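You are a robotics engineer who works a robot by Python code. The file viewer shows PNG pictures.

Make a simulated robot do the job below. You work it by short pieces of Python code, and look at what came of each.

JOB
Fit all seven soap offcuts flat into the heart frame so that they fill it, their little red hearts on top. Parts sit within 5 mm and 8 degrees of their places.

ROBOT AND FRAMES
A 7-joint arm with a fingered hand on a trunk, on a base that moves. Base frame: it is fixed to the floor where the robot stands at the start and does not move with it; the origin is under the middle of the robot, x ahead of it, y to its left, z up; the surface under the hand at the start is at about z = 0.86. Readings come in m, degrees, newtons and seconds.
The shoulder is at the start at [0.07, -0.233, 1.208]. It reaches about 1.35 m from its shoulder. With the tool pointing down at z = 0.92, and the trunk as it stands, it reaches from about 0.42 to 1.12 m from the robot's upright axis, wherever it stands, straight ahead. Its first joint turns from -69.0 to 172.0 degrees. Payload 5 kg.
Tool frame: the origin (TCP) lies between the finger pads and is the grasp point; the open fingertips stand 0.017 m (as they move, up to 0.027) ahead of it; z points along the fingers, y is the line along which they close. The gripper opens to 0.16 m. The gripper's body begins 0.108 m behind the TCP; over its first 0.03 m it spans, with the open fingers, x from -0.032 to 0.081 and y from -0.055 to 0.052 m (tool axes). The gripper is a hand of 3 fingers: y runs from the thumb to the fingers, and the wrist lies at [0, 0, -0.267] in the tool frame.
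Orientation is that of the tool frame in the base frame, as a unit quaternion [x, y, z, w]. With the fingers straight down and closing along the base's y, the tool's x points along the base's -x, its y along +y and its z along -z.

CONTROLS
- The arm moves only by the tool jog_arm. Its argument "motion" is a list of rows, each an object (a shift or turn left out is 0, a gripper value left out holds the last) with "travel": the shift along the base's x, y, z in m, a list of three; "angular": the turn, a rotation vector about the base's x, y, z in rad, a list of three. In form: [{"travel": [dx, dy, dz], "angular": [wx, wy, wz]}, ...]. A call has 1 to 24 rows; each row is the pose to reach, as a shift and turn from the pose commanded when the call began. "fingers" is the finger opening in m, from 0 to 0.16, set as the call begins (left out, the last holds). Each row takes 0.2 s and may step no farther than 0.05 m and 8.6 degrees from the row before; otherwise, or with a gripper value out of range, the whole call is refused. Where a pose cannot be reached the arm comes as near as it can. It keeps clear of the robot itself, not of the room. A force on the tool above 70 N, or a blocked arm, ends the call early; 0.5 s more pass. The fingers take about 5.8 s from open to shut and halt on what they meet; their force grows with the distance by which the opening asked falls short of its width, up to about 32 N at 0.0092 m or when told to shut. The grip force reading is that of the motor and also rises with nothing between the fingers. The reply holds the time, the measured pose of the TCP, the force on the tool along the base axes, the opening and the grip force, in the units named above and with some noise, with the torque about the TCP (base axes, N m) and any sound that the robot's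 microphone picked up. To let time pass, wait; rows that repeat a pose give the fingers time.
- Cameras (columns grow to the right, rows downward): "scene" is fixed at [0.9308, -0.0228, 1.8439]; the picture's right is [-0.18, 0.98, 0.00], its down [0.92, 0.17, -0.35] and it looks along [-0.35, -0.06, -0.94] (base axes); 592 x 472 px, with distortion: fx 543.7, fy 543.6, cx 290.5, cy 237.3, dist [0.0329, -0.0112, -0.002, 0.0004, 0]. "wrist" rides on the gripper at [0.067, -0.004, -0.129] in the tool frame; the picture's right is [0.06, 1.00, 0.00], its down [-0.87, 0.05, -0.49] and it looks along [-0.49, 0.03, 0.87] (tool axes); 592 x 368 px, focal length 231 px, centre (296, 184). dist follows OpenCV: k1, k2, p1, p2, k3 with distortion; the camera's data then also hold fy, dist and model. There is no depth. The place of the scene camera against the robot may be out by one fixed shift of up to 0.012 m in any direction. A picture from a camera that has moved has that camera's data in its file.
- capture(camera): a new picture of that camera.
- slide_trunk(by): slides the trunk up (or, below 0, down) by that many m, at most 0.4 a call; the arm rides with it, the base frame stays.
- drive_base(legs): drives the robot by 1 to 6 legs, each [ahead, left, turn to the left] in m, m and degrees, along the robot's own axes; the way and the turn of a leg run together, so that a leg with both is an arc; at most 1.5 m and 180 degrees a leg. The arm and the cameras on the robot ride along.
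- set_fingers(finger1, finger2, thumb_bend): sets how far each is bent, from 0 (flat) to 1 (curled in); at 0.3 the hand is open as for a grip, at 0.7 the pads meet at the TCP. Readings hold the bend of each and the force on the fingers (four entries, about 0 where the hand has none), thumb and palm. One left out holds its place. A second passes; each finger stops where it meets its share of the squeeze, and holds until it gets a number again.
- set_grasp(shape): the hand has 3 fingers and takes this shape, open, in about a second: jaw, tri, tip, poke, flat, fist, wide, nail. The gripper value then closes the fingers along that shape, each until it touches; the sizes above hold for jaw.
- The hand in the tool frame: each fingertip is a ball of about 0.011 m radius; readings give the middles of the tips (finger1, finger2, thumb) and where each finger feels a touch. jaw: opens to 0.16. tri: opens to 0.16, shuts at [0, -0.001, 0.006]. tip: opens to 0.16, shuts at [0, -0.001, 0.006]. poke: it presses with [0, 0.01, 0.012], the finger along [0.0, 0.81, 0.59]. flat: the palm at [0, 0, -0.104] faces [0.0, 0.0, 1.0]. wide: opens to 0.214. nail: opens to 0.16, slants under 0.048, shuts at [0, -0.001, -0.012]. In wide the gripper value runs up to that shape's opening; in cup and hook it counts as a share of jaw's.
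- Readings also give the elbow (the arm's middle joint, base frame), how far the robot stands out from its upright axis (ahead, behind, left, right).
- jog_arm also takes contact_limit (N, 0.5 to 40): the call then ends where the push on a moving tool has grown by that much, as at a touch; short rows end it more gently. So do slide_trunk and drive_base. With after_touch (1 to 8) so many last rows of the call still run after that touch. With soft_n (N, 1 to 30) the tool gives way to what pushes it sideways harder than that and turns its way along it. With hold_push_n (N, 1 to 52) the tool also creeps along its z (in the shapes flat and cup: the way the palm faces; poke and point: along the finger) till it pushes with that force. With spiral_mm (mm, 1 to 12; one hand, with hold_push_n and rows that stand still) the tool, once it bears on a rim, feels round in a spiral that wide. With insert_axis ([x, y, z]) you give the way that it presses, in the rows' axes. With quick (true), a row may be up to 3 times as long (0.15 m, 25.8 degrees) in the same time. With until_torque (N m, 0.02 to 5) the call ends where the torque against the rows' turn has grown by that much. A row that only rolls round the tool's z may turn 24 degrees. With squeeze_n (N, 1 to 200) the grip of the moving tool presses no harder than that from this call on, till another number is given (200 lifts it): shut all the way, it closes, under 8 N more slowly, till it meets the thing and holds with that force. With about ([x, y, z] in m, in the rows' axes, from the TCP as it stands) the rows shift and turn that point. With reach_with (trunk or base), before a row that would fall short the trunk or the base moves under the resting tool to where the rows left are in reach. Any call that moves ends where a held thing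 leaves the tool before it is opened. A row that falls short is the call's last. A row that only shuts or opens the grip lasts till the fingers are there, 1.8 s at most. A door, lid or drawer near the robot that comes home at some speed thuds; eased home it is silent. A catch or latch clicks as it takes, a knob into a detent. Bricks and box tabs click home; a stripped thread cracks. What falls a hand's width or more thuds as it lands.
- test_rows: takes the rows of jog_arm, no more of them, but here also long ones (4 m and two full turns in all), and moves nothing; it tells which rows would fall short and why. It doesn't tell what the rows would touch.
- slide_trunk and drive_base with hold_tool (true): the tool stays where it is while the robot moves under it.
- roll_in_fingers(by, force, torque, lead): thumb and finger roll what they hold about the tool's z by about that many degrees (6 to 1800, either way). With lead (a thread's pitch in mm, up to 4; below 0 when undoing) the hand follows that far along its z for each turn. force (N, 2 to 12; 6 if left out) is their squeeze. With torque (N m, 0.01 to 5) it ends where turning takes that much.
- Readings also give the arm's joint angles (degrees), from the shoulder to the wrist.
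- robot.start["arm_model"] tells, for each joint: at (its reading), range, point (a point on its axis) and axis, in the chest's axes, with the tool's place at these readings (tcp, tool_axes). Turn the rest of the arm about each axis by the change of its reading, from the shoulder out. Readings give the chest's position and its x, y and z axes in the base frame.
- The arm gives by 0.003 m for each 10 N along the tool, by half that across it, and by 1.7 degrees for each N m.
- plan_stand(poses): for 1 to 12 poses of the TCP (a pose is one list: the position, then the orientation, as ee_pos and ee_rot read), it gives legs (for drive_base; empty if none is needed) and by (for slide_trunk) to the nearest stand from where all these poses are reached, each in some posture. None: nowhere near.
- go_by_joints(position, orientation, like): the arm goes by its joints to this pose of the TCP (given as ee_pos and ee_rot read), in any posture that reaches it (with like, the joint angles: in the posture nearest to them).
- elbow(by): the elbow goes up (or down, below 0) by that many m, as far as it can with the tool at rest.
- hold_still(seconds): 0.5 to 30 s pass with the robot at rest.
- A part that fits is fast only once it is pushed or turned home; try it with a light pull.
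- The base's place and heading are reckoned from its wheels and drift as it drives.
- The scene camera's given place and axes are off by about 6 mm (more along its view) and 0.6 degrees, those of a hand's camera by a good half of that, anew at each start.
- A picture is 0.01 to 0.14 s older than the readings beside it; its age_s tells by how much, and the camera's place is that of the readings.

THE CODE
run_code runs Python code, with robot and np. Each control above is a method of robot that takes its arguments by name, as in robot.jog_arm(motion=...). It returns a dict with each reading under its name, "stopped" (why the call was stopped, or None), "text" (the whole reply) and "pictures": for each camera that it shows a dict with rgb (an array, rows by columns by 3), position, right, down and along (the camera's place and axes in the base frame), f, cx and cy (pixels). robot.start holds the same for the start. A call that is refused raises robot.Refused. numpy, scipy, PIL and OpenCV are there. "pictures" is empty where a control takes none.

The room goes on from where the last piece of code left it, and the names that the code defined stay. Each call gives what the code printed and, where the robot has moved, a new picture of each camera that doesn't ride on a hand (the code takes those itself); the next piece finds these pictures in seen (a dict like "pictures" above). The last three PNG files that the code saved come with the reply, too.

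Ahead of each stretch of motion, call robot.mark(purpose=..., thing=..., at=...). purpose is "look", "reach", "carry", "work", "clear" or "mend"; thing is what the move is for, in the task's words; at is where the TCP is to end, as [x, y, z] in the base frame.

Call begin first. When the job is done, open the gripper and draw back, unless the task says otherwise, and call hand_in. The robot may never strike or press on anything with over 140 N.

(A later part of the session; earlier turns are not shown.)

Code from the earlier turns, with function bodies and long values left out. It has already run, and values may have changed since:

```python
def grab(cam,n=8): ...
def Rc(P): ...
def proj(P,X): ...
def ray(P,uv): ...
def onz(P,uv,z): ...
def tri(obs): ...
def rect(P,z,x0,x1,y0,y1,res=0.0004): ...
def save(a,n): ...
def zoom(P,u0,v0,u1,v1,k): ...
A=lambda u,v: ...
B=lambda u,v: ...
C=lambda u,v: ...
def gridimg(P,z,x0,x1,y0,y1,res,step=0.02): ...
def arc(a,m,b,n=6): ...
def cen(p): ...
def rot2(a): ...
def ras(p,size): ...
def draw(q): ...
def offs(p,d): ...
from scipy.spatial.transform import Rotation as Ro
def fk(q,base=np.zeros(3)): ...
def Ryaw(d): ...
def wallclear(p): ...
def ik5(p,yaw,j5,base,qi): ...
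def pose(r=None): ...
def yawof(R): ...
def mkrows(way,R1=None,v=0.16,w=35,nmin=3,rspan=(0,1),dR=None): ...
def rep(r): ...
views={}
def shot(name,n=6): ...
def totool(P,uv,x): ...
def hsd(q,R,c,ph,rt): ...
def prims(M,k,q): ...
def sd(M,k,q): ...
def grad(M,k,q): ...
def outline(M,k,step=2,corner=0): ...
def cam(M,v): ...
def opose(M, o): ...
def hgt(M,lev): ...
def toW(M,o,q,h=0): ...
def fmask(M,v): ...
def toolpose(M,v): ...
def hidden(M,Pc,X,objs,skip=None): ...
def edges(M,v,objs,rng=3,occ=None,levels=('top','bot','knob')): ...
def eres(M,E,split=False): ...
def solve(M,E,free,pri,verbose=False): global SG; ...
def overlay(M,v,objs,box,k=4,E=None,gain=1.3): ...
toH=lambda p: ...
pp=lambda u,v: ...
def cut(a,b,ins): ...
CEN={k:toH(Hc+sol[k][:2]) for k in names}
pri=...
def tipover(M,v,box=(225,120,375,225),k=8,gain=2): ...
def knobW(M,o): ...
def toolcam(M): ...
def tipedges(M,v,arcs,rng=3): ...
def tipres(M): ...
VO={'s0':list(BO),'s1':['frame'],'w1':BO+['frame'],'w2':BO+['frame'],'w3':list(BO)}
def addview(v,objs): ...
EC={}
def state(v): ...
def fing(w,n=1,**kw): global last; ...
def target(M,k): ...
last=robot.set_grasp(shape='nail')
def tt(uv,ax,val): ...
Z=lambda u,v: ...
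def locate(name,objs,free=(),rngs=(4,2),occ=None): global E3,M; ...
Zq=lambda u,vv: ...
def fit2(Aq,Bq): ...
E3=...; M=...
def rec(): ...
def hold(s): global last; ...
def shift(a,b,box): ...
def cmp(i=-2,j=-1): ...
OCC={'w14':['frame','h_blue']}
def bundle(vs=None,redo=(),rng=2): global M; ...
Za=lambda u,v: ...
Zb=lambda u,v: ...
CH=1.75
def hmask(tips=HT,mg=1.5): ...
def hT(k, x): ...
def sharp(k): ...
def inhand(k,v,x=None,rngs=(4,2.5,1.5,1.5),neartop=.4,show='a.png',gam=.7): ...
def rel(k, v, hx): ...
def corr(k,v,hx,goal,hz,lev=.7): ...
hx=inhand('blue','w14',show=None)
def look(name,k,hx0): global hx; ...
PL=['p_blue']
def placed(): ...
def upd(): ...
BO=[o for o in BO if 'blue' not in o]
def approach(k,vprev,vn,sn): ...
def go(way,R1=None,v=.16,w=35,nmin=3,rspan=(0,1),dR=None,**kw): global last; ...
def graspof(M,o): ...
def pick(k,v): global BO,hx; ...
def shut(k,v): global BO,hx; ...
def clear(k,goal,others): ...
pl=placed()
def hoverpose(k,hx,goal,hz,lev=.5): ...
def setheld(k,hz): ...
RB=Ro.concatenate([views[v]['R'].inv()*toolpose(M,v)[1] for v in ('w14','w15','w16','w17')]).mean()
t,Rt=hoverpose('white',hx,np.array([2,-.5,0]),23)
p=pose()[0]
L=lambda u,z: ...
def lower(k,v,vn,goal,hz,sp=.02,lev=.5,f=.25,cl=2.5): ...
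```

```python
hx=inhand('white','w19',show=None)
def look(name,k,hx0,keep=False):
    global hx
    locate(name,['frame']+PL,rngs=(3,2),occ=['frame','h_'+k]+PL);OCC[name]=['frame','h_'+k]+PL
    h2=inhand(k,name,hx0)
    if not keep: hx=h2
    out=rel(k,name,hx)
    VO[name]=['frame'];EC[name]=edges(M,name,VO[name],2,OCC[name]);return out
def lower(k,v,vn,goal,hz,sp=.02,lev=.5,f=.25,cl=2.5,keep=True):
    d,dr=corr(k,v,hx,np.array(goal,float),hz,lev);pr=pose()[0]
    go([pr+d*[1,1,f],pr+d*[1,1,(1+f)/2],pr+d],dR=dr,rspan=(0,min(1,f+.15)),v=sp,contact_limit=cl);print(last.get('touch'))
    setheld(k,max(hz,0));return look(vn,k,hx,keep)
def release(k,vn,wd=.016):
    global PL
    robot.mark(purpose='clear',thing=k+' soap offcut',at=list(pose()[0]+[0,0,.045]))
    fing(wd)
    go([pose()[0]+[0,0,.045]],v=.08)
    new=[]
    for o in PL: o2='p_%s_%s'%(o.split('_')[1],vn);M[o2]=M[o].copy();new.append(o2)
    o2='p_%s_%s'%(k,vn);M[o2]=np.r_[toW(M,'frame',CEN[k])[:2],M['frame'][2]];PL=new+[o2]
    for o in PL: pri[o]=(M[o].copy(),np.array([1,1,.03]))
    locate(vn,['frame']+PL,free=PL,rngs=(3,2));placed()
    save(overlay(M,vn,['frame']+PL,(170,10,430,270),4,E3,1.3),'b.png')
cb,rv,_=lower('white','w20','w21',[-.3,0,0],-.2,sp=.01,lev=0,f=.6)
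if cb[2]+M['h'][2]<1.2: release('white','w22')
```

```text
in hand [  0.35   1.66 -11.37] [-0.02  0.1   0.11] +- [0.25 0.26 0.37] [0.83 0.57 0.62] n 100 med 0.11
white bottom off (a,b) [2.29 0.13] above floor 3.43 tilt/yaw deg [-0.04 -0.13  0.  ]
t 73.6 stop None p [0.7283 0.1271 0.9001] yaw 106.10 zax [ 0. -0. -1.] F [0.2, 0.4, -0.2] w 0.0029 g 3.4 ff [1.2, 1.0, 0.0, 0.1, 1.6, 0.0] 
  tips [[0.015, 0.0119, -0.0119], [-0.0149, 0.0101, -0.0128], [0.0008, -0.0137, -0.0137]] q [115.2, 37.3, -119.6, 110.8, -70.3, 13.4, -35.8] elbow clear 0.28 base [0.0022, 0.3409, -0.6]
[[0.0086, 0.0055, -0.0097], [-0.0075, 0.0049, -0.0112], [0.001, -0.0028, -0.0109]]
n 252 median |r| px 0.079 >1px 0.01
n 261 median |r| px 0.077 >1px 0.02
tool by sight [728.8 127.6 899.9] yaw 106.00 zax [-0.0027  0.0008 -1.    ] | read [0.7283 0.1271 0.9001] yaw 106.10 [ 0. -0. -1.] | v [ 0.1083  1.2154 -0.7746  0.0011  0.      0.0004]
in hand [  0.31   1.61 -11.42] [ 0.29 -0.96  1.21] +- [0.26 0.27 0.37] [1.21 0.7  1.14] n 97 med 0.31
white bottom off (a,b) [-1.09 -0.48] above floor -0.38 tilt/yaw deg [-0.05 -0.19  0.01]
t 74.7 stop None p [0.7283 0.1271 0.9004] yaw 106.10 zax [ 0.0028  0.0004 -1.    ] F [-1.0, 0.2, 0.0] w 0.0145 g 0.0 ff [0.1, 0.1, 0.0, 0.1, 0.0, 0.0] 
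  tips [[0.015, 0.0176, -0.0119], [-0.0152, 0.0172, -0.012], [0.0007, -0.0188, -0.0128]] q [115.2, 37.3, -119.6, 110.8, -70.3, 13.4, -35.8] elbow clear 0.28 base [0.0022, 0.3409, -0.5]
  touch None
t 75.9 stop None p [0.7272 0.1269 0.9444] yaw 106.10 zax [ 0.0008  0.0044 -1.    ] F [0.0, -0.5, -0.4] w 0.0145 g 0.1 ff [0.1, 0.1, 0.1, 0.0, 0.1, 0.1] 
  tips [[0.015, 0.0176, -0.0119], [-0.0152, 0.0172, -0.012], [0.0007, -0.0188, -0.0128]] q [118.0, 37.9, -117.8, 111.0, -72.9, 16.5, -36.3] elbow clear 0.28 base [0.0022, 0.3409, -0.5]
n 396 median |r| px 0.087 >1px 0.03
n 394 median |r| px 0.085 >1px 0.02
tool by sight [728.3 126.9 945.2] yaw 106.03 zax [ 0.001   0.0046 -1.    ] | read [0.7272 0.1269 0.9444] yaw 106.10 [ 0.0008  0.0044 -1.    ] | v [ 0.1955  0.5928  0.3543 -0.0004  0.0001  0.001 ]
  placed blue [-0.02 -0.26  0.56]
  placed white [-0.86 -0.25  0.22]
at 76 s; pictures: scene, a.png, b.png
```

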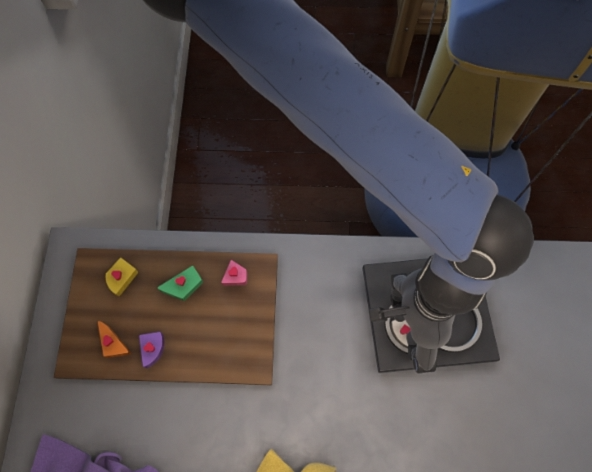

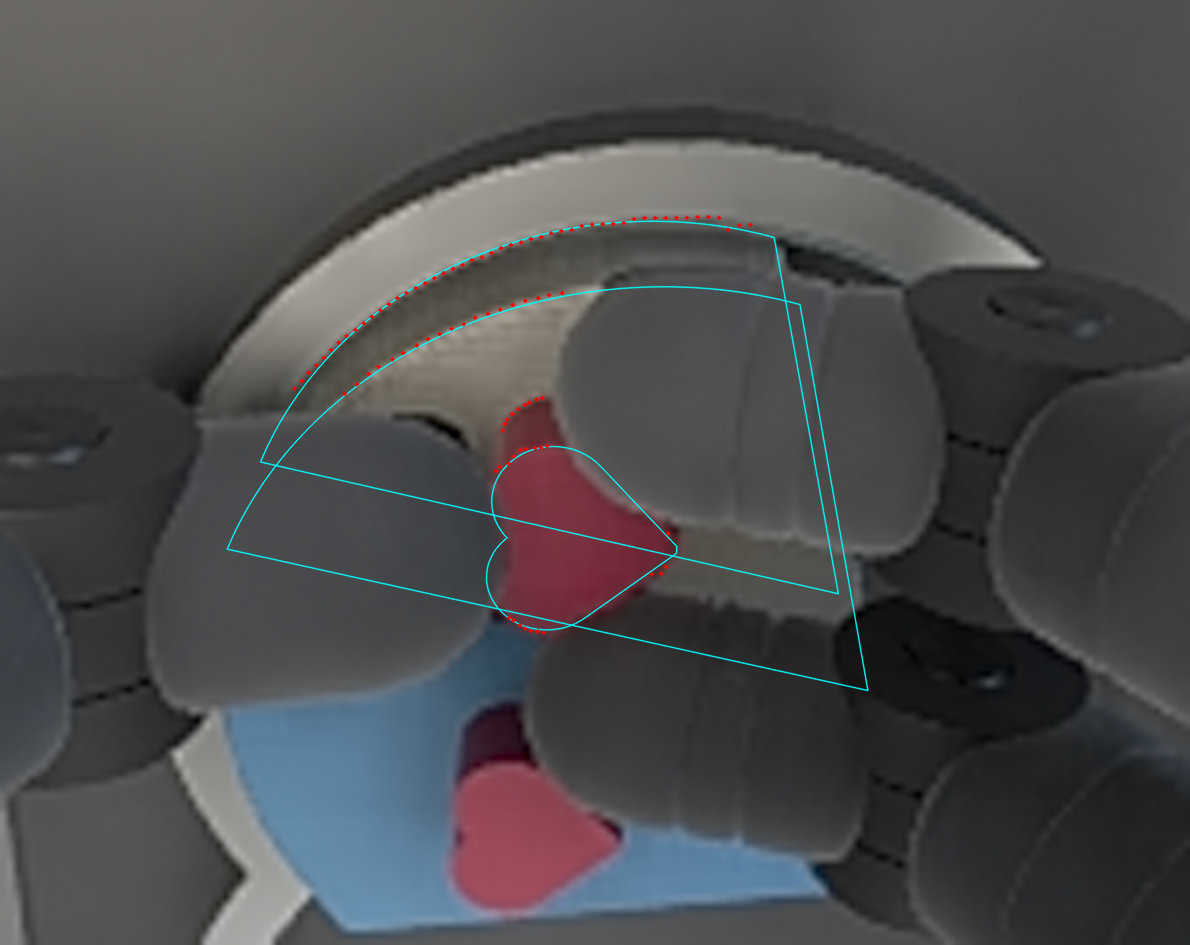

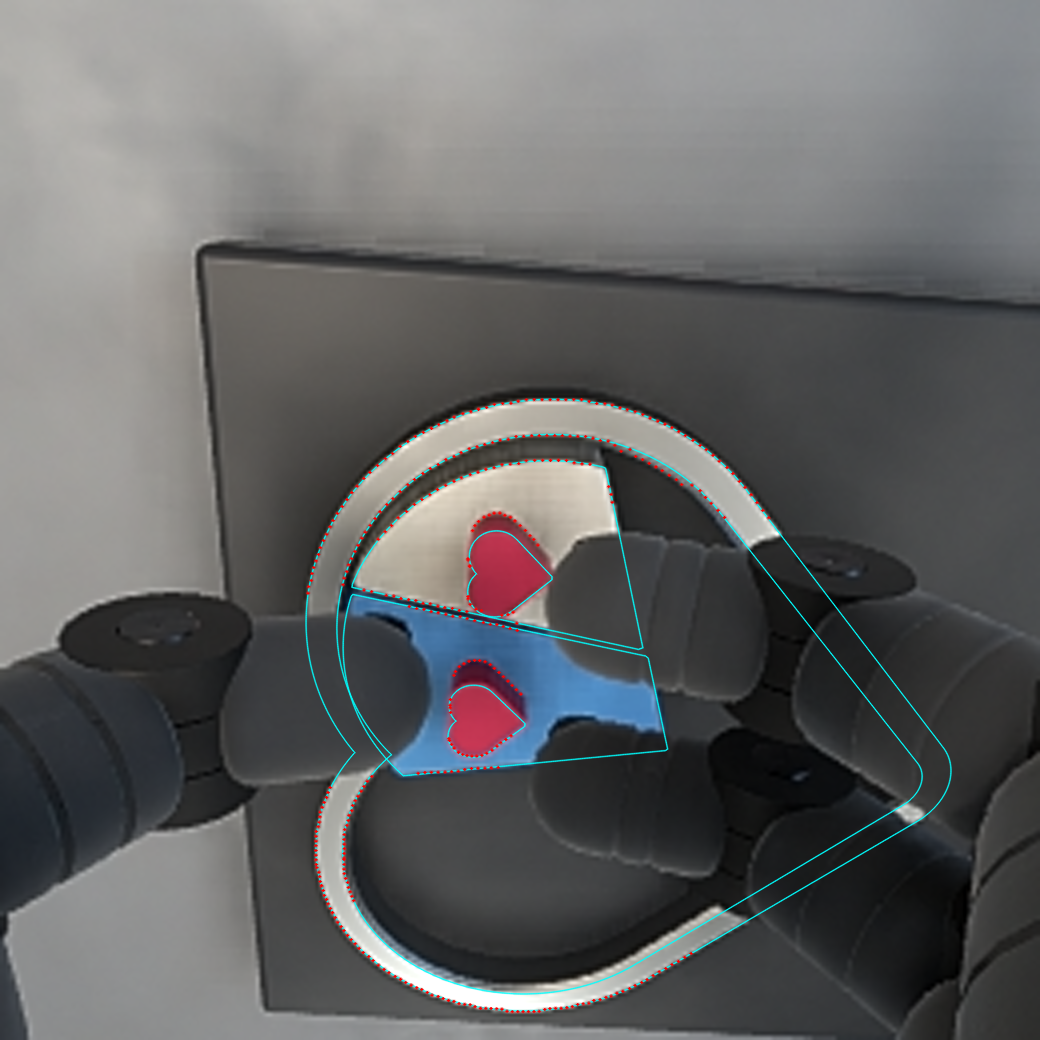

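```python
def approach(k,vprev,vn,sn):
    p,R=state(vprev);off=pose()[0]-p;g,yw=graspof(M,'b_'+k)
    robot.mark(purpose='reach',thing=k+' soap offcut',at=list(g+[0,0,-.001]))
    u=(p-g)*[1,1,0];u/=np.linalg.norm(u)
    go([g+off+u*.05+[0,0,.058],g+off+[0,0,.04]],dR=(Ryaw(yw)*R.inv()).as_rotvec(),v=.2,w=40)
    locate(vn,BO)
    views[sn]=grab('scene',10)
    bundle();upd();placed()
    save(overlay(M,vn,BO,(100,20,500,270),3.5,EC[vn],1.3),'a.png')
approach('yellow','w22','w23','s5')
```

```text
tool by sight [728.3 126.9 945.2] yaw 106.03 zax [ 0.001   0.0046 -1.    ] | read [0.7272 0.1269 0.9444] yaw 106.10 [ 0.0008  0.0044 -1.    ] | v [ 0.1955  0.5928  0.3543 -0.0004  0.0001  0.001 ]
t 80.3 stop None p [ 0.7188 -0.3972  0.9274] yaw 53.49 zax [ 0.0027 -0.0009 -1.    ] F [0.3, -0.3, 0.7] w 0.0146 g 0.1 ff [0.1, 0.0, 0.1, 0.0, 0.0, 0.0] 
  tips [[0.015, 0.0176, -0.0119], [-0.0152, 0.0172, -0.012], [0.0007, -0.0188, -0.0128]] q [125.2, 66.6, -131.7, 82.4, -82.9, 13.8, -42.2] elbow clear 0.12 base [0.0022, 0.3409, -0.6]
n 308 median |r| px 0.113 >1px 0.03
n 290 median |r| px 0.103 >1px 0.00
tool by sight [ 719.5 -396.9  928. ] yaw 53.50 zax [ 0.0022  0.0021 -1.    ] | read [ 0.7188 -0.3972  0.9274] yaw 53.49 [ 0.0027 -0.0009 -1.    ] | v [-0.5461  0.6906 -0.6114 -0.0001 -0.0001 -0.0001]
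n 7803 median |r| px 0.064 >1px 0.00
  z [887.3234 892.8836 900.6334] [0.527 0.509 0.519]
  cw [ 3.2776  1.5844 -1.3261 -0.0023  0.0012  0.0011] [0.216 0.221 0.402 0.001 0.001 0.001]
  heart [45.9988 31.0698  0.7875  8.6722] [0.067 0.055 0.001 0.256]
  wall [6.6678] [0.036]
  gap [2.7782 0.7114] [0.102 0.054]
  h [18.7801 10.3202 10.5145] [  0.066   0.141 100.   ]
  knob [5.1616 3.5659 0.7994] [0.067 0.082 0.002]
  bias [0.0487 0.1011] [0.025 0.025]
  frame [700.4468 175.2289   3.4179] [0.28  0.314 0.001]
  tilt [-0.0005 -0.0008] [0.001 0.001]
  placed blue [-0.05 -0.59  0.42]
  placed white [-0.94 -0.39  0.4 ]
at 80 s; pictures: scene, a.png
```

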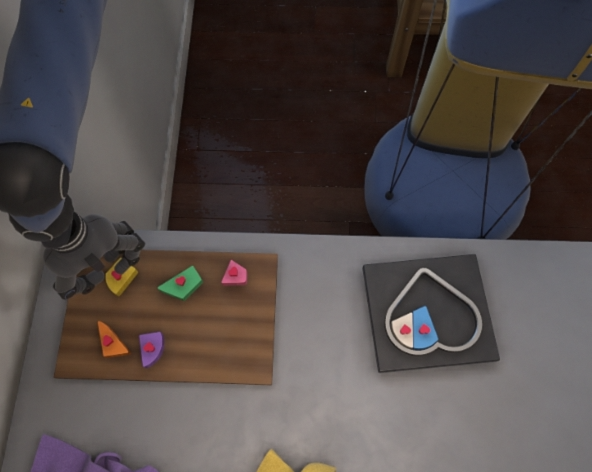

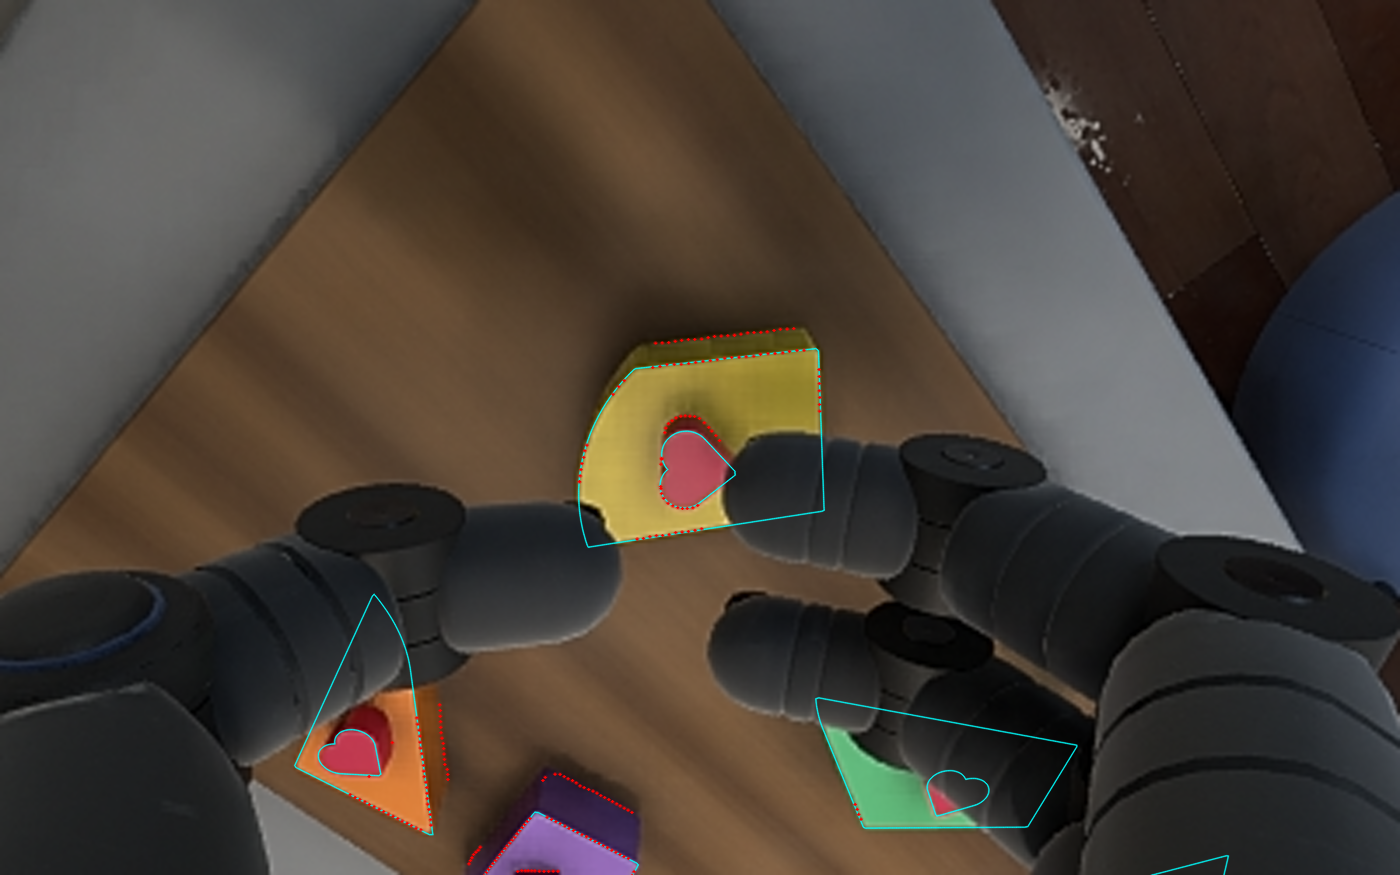

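```python
pick('yellow','w23')
```

```text
tool by sight [ 719.4 -397.   927.8] yaw 53.50 zax [ 0.0018  0.0024 -1.    ] | read [ 0.7188 -0.3972  0.9274] yaw 53.49 [ 0.0027 -0.0009 -1.    ] | v [-0.5139  0.4285 -0.5217 -0.0001  0.0003  0.0001]
d [-0.00121486 -0.00054699 -0.0427411 ]
t 83.3 stop stopped in row 11: the force on the tool changed by as much as was asked; the commanded pose now lies on the row's line, as far along as the tool got p [ 0.7175 -0.3974  0.8864] yaw 53.49 zax [ 0.0027 -0.0009 -1.    ] F [0.7, -0.5, 0.2] w 0.0158 g 0.1 ff [0.1, 0.8, 0.0, 0.0, 0.1, 0.0] 
  tips [[0.015, 0.0176, -0.0119], [-0.0152, 0.0172, -0.012], [0.0007, -0.0188, -0.0128]] q [121.6, 67.3, -131.2, 82.9, -79.7, 12.6, -41.5] elbow clear 0.12 base [0.0022, 0.3409, -0.5]
[None, [-0.0151, 0.0179, -0.0009], None]
n 324 median |r| px 0.088 >1px 0.02
n 317 median |r| px 0.085 >1px 0.01
tool by sight [ 718.  -397.4  886.2] yaw 53.47 zax [ 0.0007  0.0022 -1.    ] | read [ 0.7175 -0.3974  0.8864] yaw 53.49 [ 0.0027 -0.0009 -1.    ] | v [-0.2947  0.4804  0.6126 -0.0001 -0.0004 -0.0008]
grasp error [-0.2  0.2 -1.4]
t 84.6 stop None p [ 0.7168 -0.3978  0.8858] yaw 53.49 zax [ 0.0027 -0.0009 -1.    ] F [1.0, -0.6, 2.8] w 0.0032 g 3.4 ff [2.1, 1.9, 0.1, 0.0, 2.1, 0.0] 
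  tips [[0.0146, 0.011, -0.0125], [-0.0147, 0.0105, -0.0113], [0.0003, -0.015, -0.0144]] q [121.5, 67.4, -131.2, 82.9, -79.7, 12.6, -41.5] elbow clear 0.12 base [0.0022, 0.3409, -0.5]
  touch [[0.0115, 0.0082, -0.0042], [-0.013, 0.0086, -0.0051], [0.0001, -0.0055, -0.0106]]
in hand [  0.05   0.79 -11.48] [1.23 0.67 0.04] +- [0.22 0.24 0.3 ] [0.58 0.49 0.3 ] n 129 med 0.21
t 85.5 stop None p [ 0.7161 -0.3955  0.8945] yaw 53.49 zax [ 0.0027 -0.0009 -1.    ] F [0.7, 0.4, -0.2] w 0.0031 g 3.4 ff [1.0, 0.5, 0.1, 0.0, 1.5, 0.1] 
  tips [[0.0146, 0.011, -0.0125], [-0.0147, 0.0105, -0.0113], [0.0003, -0.015, -0.0144]] q [122.1, 67.5, -130.9, 83.1, -80.5, 12.5, -41.6] elbow clear 0.12 base [0.0022, 0.3409, -0.6]
[[0.0083, 0.0052, -0.0113], [-0.0082, 0.0044, -0.0114], [-0.0005, -0.0054, -0.0111]]
in hand [  0.14   0.99 -11.5 ] [ 2.26  0.71 -0.76] +- [0.21 0.22 0.3 ] [0.55 0.45 0.29] n 141 med 0.20
at 86 s; pictures: scene, b.png, a.png
```

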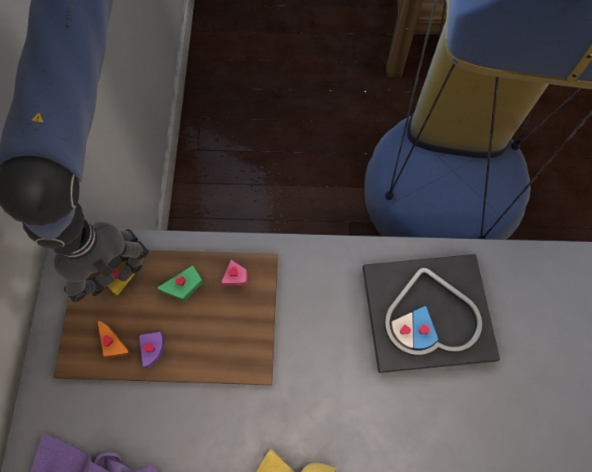

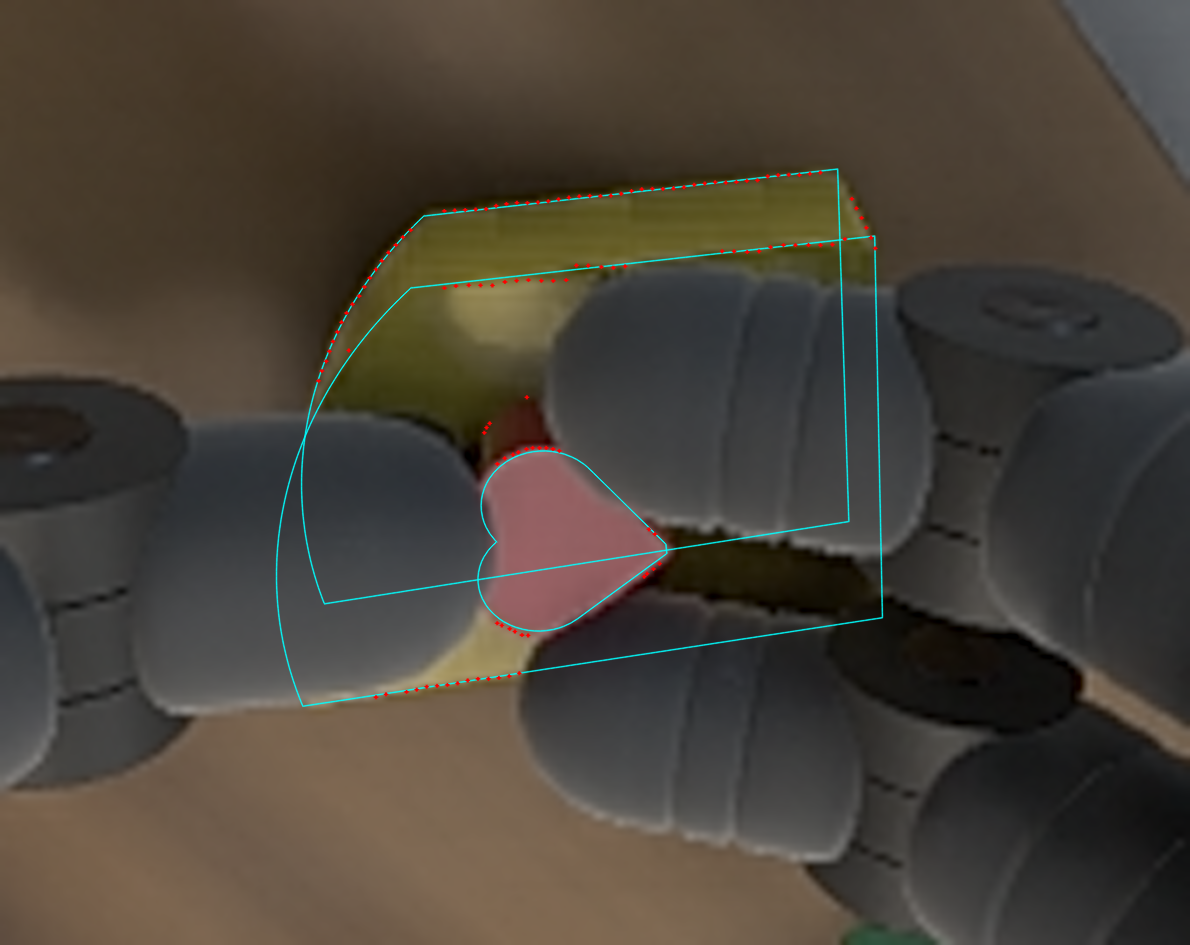

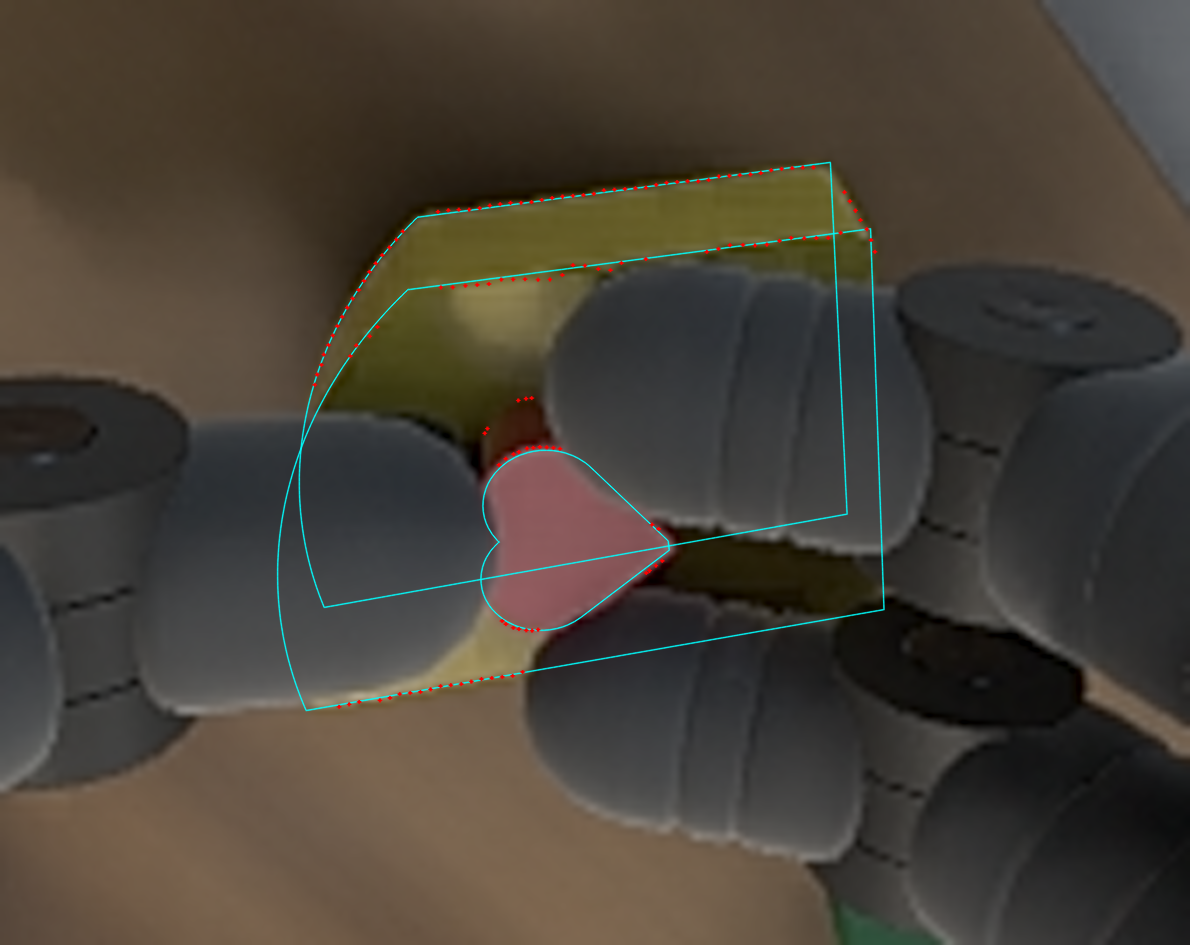

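```python
pl=placed()
for gl in ([0,0,0],[1.5,-1.5,0],[-.5,-.2,0]): print(gl,clear('yellow',np.array(gl),pl))
def carry(k,vn,goal,mid,zb=.922,zf=.936,pre=None):
    global hx
    t,Rt=hoverpose(k,hx,np.array(goal,float),23.5);p,R=pose();mid=np.array(mid);u=(mid-p[:2])/np.linalg.norm(mid-p[:2])
    ym=(yawof(R)+yawof(Rt))/2
    go([np.r_[p[:2]+u*.004,zb],np.r_[p[:2]+u*.04 if pre is None else pre,zb],np.r_[mid,zb]],Ryaw(ym),v=.06);print(last.get('touch'))
    if last['stopped']: return False
    shot(vn+'m');hx=inhand(k,vn+'m',hx)
    if hx[2]>-10.7 or np.abs(hx[3:5]).max()>.09: return False
    return carry2(k,vn,goal,zf)
def carry2(k,vn,goal,zf=.936):
    t,Rt=hoverpose(k,hx,np.array(goal,float),23.5);p,R=pose();L=lambda u,z:np.r_[(p+(t-p)*u)[:2],z]
    go([L(.35,zf),L(.9,zf),L(1,zf),t],Rt*RB.inv(),v=.06);print(last.get('touch'))
    if last['stopped']: return False
    setheld(k,23.5);look(vn,k,hx)
    save(overlay(M,vn,['frame']+PL,(170,10,430,270),4,E3,1.3),'b.png');return True
carry('yellow','w24',[1.5,-1.5,0],[.755,-.115],pre=[.765,-.32])
```

```text
placed blue [-0.05 -0.59  0.42]
  placed white [-0.94 -0.39  0.4 ]
[0, 0, 0] {'wall': 1.03, 'blue': 0.69}
[1.5, -1.5, 0] {'wall': 1.94, 'blue': 2.43}
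[-0.5, -0.2, 0] {'wall': 0.49, 'blue': 0.8}
t 90.9 stop None p [ 0.7562 -0.1158  0.9218] yaw 79.29 zax [-0.0072 -0.0007 -1.    ] F [0.2, 0.3, -1.4] w 0.0022 g 3.0 ff [1.0, 0.8, 0.1, 0.0, 1.7, 0.0] 
  tips [[0.0153, 0.0096, -0.012], [-0.0147, 0.0105, -0.0113], [-0.0002, -0.0145, -0.0136]] q [119.6, 53.4, -124.8, 100.5, -77.1, 14.8, -36.1] elbow clear 0.18 base [0.0022, 0.3409, -0.5]
[[0.0079, 0.0042, -0.0111], [-0.0074, 0.004, -0.0112], [-0.0004, -0.0053, -0.0108]]
in hand [  0.24   0.83 -11.31] [ 0.91  0.72 -0.64] +- [0.21 0.26 0.31] [0.6  0.44 0.33] n 135 med 0.18
t 96.0 stop None p [0.7112 0.2006 0.9244] yaw 105.11 zax [-0.0028 -0.0004 -1.    ] F [0.2, 0.6, -0.9] w 0.0012 g 3.2 ff [1.4, 0.9, 0.0, 0.0, 2.1, 0.0] 
  tips [[0.0153, 0.0096, -0.012], [-0.0147, 0.0105, -0.0113], [0.0003, -0.0144, -0.0129]] q [115.1, 32.0, -115.2, 112.1, -71.8, 15.1, -27.7] elbow clear 0.32 base [0.0022, 0.3409, -0.5]
[[0.0077, 0.0048, -0.0084], [-0.0079, 0.0047, -0.0105], [0.0001, -0.0038, -0.0117]]
n 368 median |r| px 0.103 >1px 0.01
n 365 median |r| px 0.106 >1px 0.00
tool by sight [712.6 200.4 924.6] yaw 104.99 zax [-0.0052  0.0008 -1.    ] | read [0.7112 0.2006 0.9244] yaw 105.11 [-0.0028 -0.0004 -1.    ] | v [ 0.8337 -0.0817  0.1213 -0.001  -0.0004  0.0013]
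in hand [  0.22   0.99 -11.17] [ 0.08  0.72 -0.54] +- [0.21 0.22 0.3 ] [0.57 0.49 0.28] n 136 med 0.19
yellow bottom off (a,b) [ 1.92 -0.93] above floor 24.93 tilt/yaw deg [ 0.56 -0.23 -0.3 ]
at 96 s; pictures: scene, a.png, b.png
```

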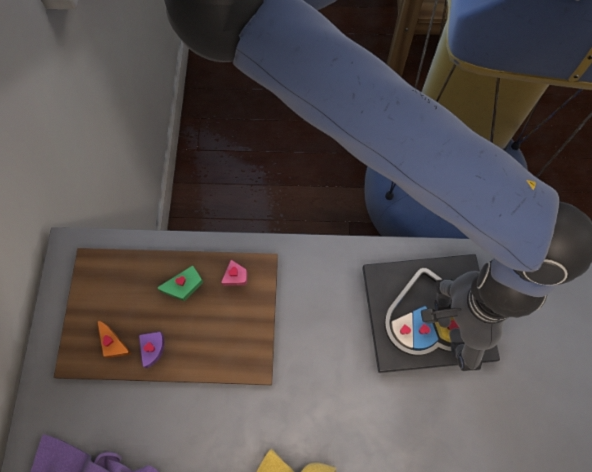

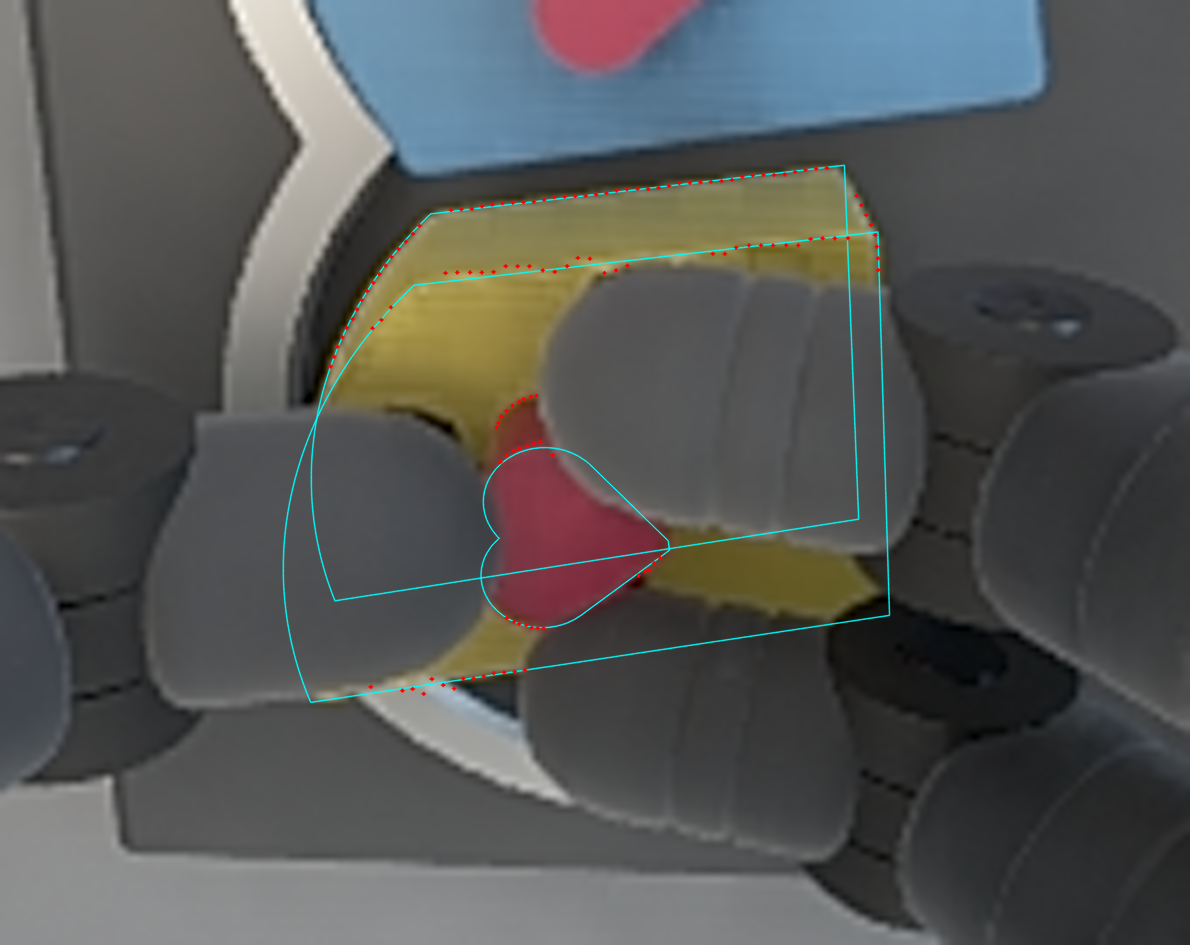

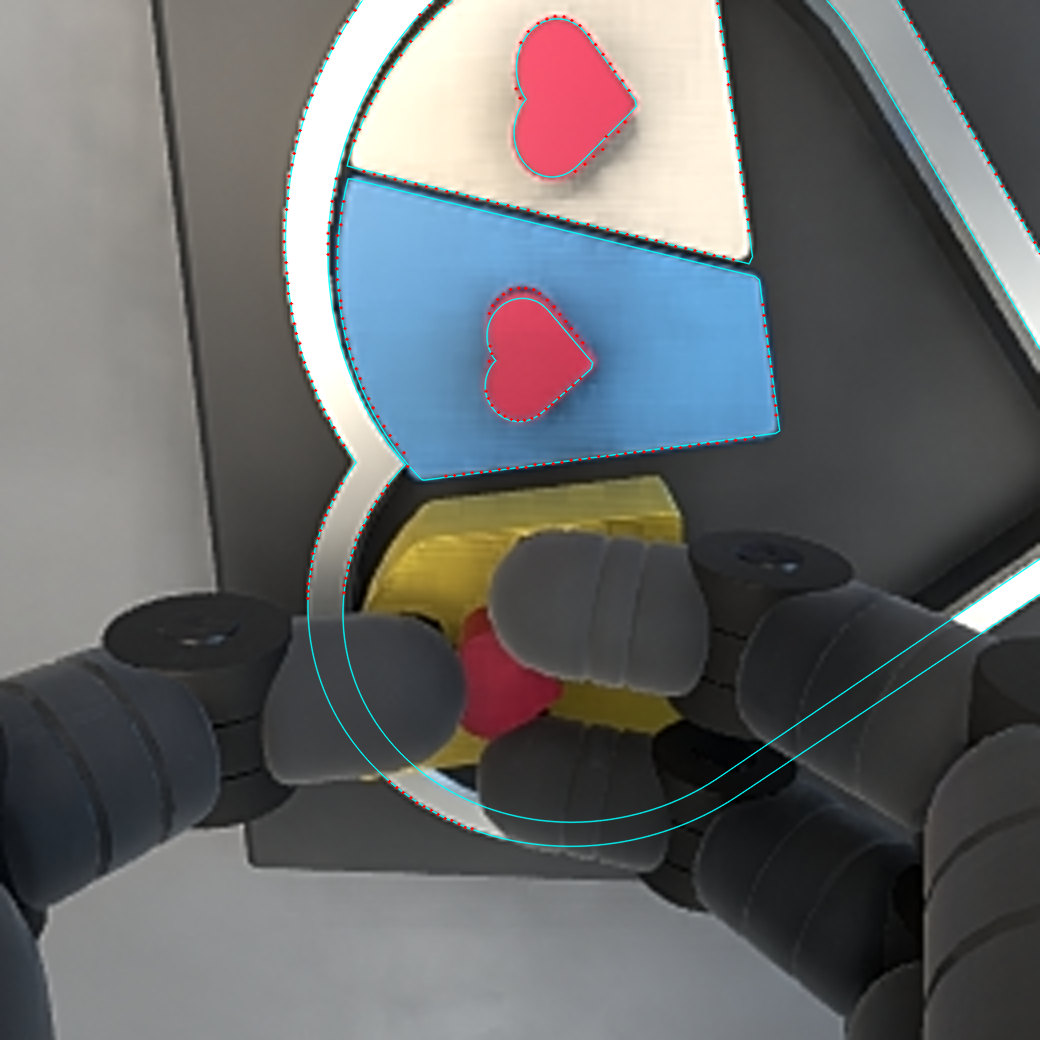

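```python
VO['w24']=['frame']+PL;bundle(redo=['w24']);upd();placed()
cb,rv,_=lower('yellow','w24','w25',[1.1,-1.0,0],3.5,lev=0)
if cb[2]+M['h'][2]<5 and not last['stopped']:
    cb,rv,_=lower('yellow','w25','w26',[-.1,0,0],-.2,sp=.01,lev=0,f=.6)
    if cb[2]+M['h'][2]<1.2: release('yellow','w27')
```

```text
n 8484 median |r| px 0.066 >1px 0.00
  z [887.3197 892.848  900.5831] [0.514 0.496 0.495]
  cw [ 3.33    1.5426 -1.33   -0.0025  0.0007  0.0014] [0.21  0.216 0.402 0.001 0.001 0.001]
  heart [46.0011 31.0897  0.7875  8.6699] [0.06  0.047 0.001 0.205]
  wall [6.6812] [0.035]
  gap [2.8217 0.6838] [0.09  0.044]
  h [18.7757 10.2965 11.0303] [  0.063   0.124 100.   ]
  knob [5.1859 3.5704 0.7994] [0.06  0.075 0.002]
  bias [0.0413 0.0985] [0.024 0.025]
  frame [700.5477 175.2839   3.4175] [0.267 0.292 0.001]
  tilt [-0.0005 -0.0008] [0.001 0.001]
  placed blue [-0.03 -0.5  -0.07]
  placed white [-0.99 -0.35  0.5 ]
yellow bottom off (a,b) [ 1.91 -0.88] above floor 25.01 tilt/yaw deg [ 0.58 -0.26 -0.26]
t 98.0 stop None p [0.7127 0.2016 0.9036] yaw 105.69 zax [-0.0056 -0.0008 -1.    ] F [-0.7, -0.4, -0.2] w 0.0012 g 2.9 ff [1.3, 1.0, 0.0, 0.0, 2.1, 0.0] 
  tips [[0.0153, 0.0096, -0.012], [-0.0147, 0.0105, -0.0113], [0.0003, -0.0144, -0.0129]] q [113.4, 31.9, -115.7, 111.9, -71.0, 13.4, -28.2] elbow clear 0.32 base [0.0022, 0.3409, -0.5]
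[[0.0079, 0.0046, -0.009], [-0.0084, 0.0038, -0.0116], [0.0001, -0.0037, -0.011]]
n 374 median |r| px 0.102 >1px 0.00
n 373 median |r| px 0.107 >1px 0.00
tool by sight [713.  200.8 902.6] yaw 105.50 zax [-0.0054  0.0012 -1.    ] | read [0.7127 0.2016 0.9036] yaw 105.69 [-0.0056 -0.0008 -1.    ] | v [-0.2612 -0.3084  1.3015  0.0002 -0.0005  0.0004]
in hand [  0.29   0.94 -11.02] [ 0.18  0.06 -0.48] +- [0.19 0.22 0.31] [0.59 0.48 0.34] n 105 med 0.18
yellow bottom off (a,b) [ 1.52 -1.17] above floor 3.00 tilt/yaw deg [ 0.53 -0.24  0.23]
yellow bottom off (a,b) [ 1.52 -1.17] above floor 3.00 tilt/yaw deg [ 0.53 -0.24  0.23]
t 99.5 stop None p [0.7152 0.2001 0.8996] yaw 105.69 zax [-0.0056 -0.0008 -1.    ] F [-0.9, -0.4, 0.7] w 0.0016 g 2.8 ff [1.7, 1.7, 0.1, 0.1, 2.6, 0.0] 
  tips [[0.0153, 0.0096, -0.012], [-0.0147, 0.0105, -0.0113], [0.0005, -0.0144, -0.0137]] q [113.1, 31.9, -115.8, 111.7, -70.9, 13.2, -28.5] elbow clear 0.32 base [0.0022, 0.3409, -0.6]
[[0.0084, 0.0046, -0.0099], [-0.0096, 0.0065, -0.009], [-0.0003, -0.0039, -0.011]]
n 368 median |r| px 0.095 >1px 0.00
n 373 median |r| px 0.106 >1px 0.00
tool by sight [715.  199.8 899.8] yaw 105.47 zax [-0.0057  0.0006 -1.    ] | read [0.7152 0.2001 0.8996] yaw 105.69 [-0.0056 -0.0008 -1.    ] | v [-0.6027 -0.6604 -0.1894  0.0011 -0.0004 -0.001 ]
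in hand [  0.32   1.38 -11.54] [ 1.08  1.7  -2.45] +- [0.2  0.21 0.34] [0.57 0.69 0.55] n 112 med 0.30
yellow bottom off (a,b) [-0.18  0.39] above floor 0.19 tilt/yaw deg [ 0.55 -0.26  0.2 ]
t 101.0 stop None p [0.7148 0.1998 0.8995] yaw 105.69 zax [-0.0056 -0.0008 -1.    ] F [-0.3, 0.5, 1.6] w 0.0172 g 0.1 ff [0.5, 0.5, 0.0, 0.0, 0.0, 0.0] 
  tips [[0.0161, 0.0181, -0.0122], [-0.0152, 0.0192, -0.0117], [-0.0001, -0.0208, -0.0128]] q [113.1, 31.9, -115.8, 111.7, -70.9, 13.2, -28.5] elbow clear 0.32 base [0.0022, 0.3409, -0.6]
  touch [[0.0149, 0.0185, -0.0014], [-0.0144, 0.0187, -0.0014], None]
t 102.2 stop None p [0.7139 0.2002 0.9436] yaw 105.69 zax [-0.0044  0.0008 -1.    ] F [0.0, -0.5, -1.1] w 0.0168 g 0.0 ff [0.0, 0.0, 0.0, 0.1, 0.1, 0.0] 
  tips [[0.0161, 0.0181, -0.0122], [-0.0152, 0.0192, -0.0117], [-0.0002, -0.0198, -0.0128]] q [116.3, 32.1, -114.6, 111.6, -72.8, 16.8, -28.8] elbow clear 0.32 base [0.0022, 0.3409, -0.5]
n 558 median |r| px 0.087 >1px 0.00
n 544 median |r| px 0.083 >1px 0.00
tool by sight [715.5 199.5 944.1] yaw 105.52 zax [-0.0074  0.0018 -1.    ] | read [0.7139 0.2002 0.9436] yaw 105.69 [-0.0044  0.0008 -1.    ] | v [ 1.1478 -0.2588  0.6372 -0.0004  0.0018 -0.0003]
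  placed blue [-0.12 -0.3  -0.45]
  placed white [-1.03 -0.42  0.46]
  placed yellow [-0.29 -0.09 -0.34]
at 102 s; pictures: scene, a.png, b.png
```

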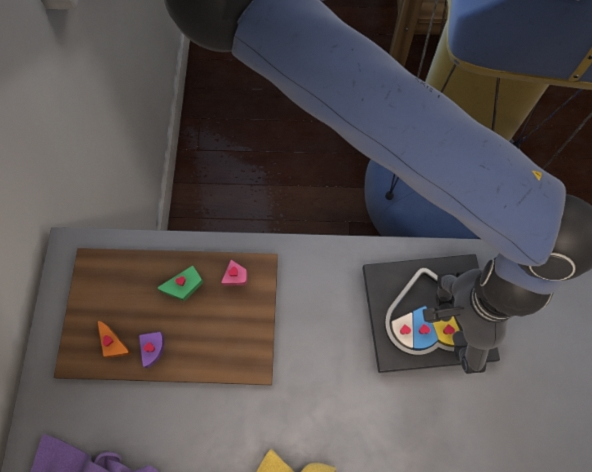

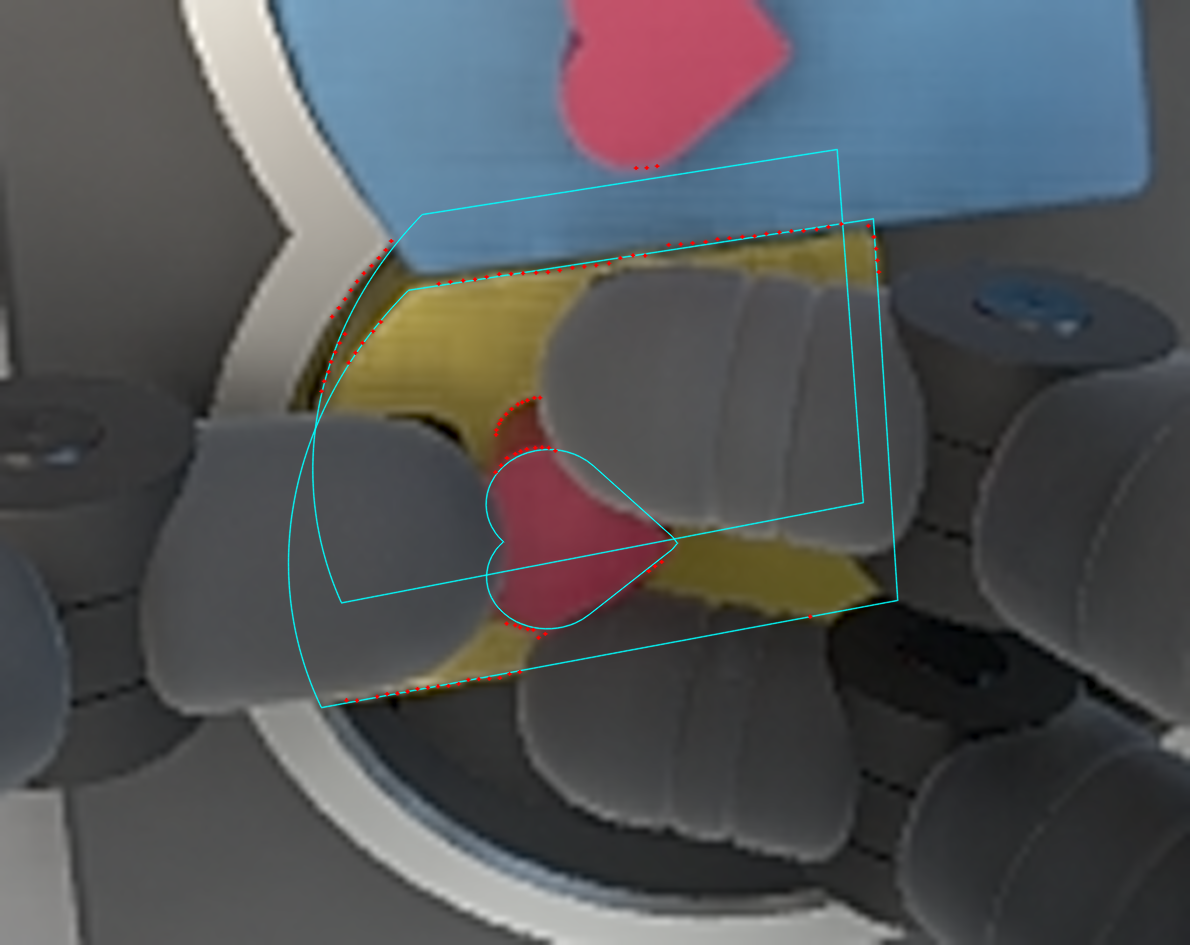

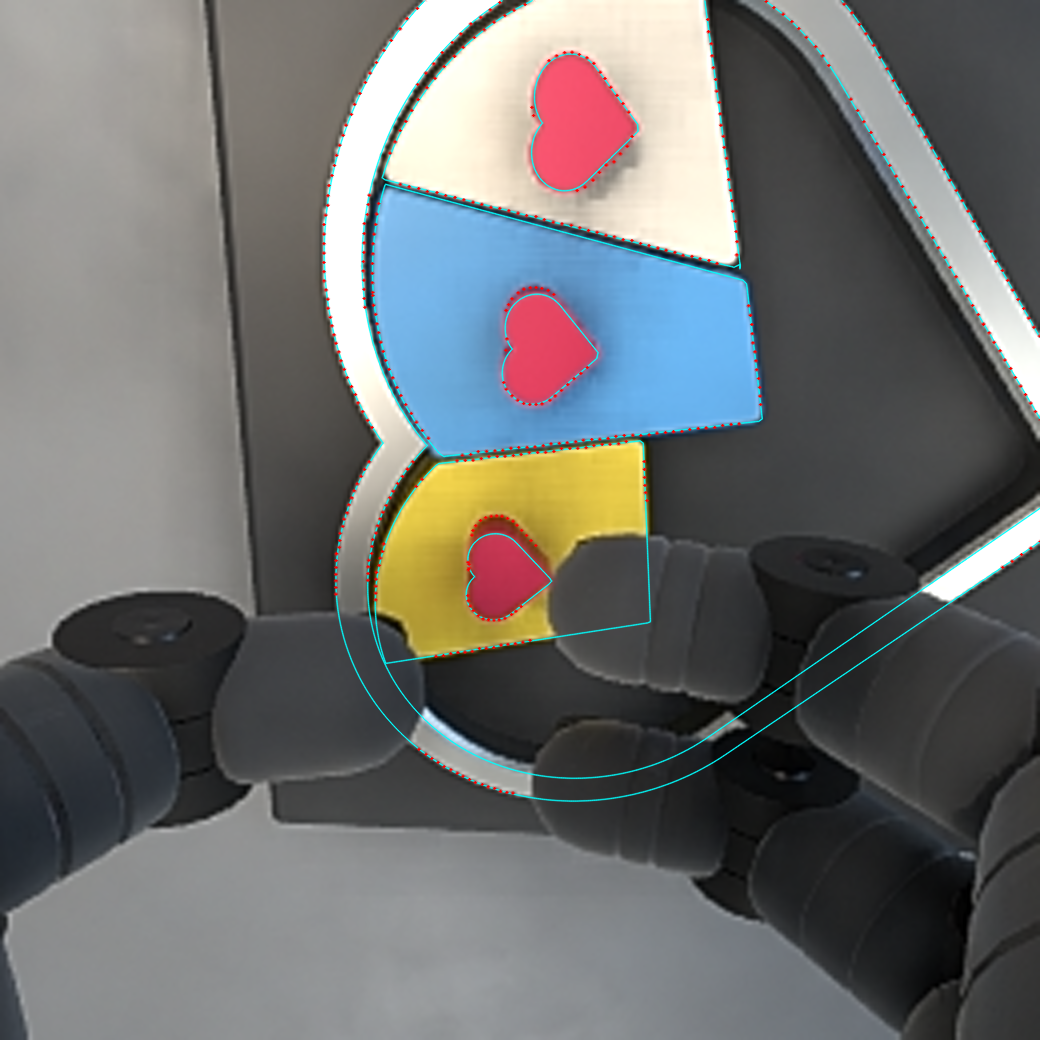

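```python
approach('purple','w27','w28','s6')
```

```text
tool by sight [715.5 199.5 944.1] yaw 105.52 zax [-0.0074  0.0018 -1.    ] | read [0.7139 0.2002 0.9436] yaw 105.69 [-0.0044  0.0008 -1.    ] | v [ 1.1478 -0.2588  0.6372 -0.0004  0.0018 -0.0003]
t 106.1 stop None p [ 0.8341 -0.3012  0.9272] yaw 99.66 zax [ 0.0085  0.0007 -1.    ] F [-0.1, 0.0, -0.3] w 0.0167 g 0.1 ff [0.0, 0.1, 0.1, 0.0, 0.1, 0.0] 
  tips [[0.0161, 0.0181, -0.0122], [-0.0152, 0.0192, -0.0117], [-0.0002, -0.0198, -0.0128]] q [119.2, 52.3, -132.5, 75.2, -75.8, 20.9, -80.9] elbow clear 0.18 base [0.0022, 0.3409, -0.6]
n 251 median |r| px 0.125 >1px 0.00
n 253 median |r| px 0.133 >1px 0.00
tool by sight [ 835.1 -301.3  926.9] yaw 99.46 zax [ 0.0049  0.0027 -1.    ] | read [ 0.8341 -0.3012  0.9272] yaw 99.66 [ 0.0085  0.0007 -1.    ] | v [ 0.2785 -0.6865 -1.2851 -0.0011 -0.0005  0.0008]
n 9624 median |r| px 0.067 >1px 0.00
  z [887.4171 893.07   900.8032] [0.492 0.471 0.472]
  cw [ 3.3782  1.5541 -1.3467 -0.0026  0.001   0.0015] [0.197 0.211 0.393 0.001 0.001 0.001]
  heart [45.9719 31.0528  0.7874  8.6406] [0.052 0.039 0.001 0.154]
  wall [6.7004] [0.032]
  gap [2.7402 0.6929] [0.076 0.037]
  h [18.7566 10.43   11.0406] [  0.062   0.1   100.   ]
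  knob [5.1686 3.5714 0.7994] [0.052 0.069 0.002]
  bias [0.028  0.0946] [0.022 0.024]
  frame [700.5005 175.2319   3.4174] [0.226 0.24  0.001]
  tilt [-0.0003 -0.0009] [0.001 0.001]
  placed blue [-0.06 -0.3  -0.43]
  placed white [-1.   -0.48  0.43]
  placed yellow [-0.23 -0.05 -0.36]
at 106 s; pictures: scene, a.png
```

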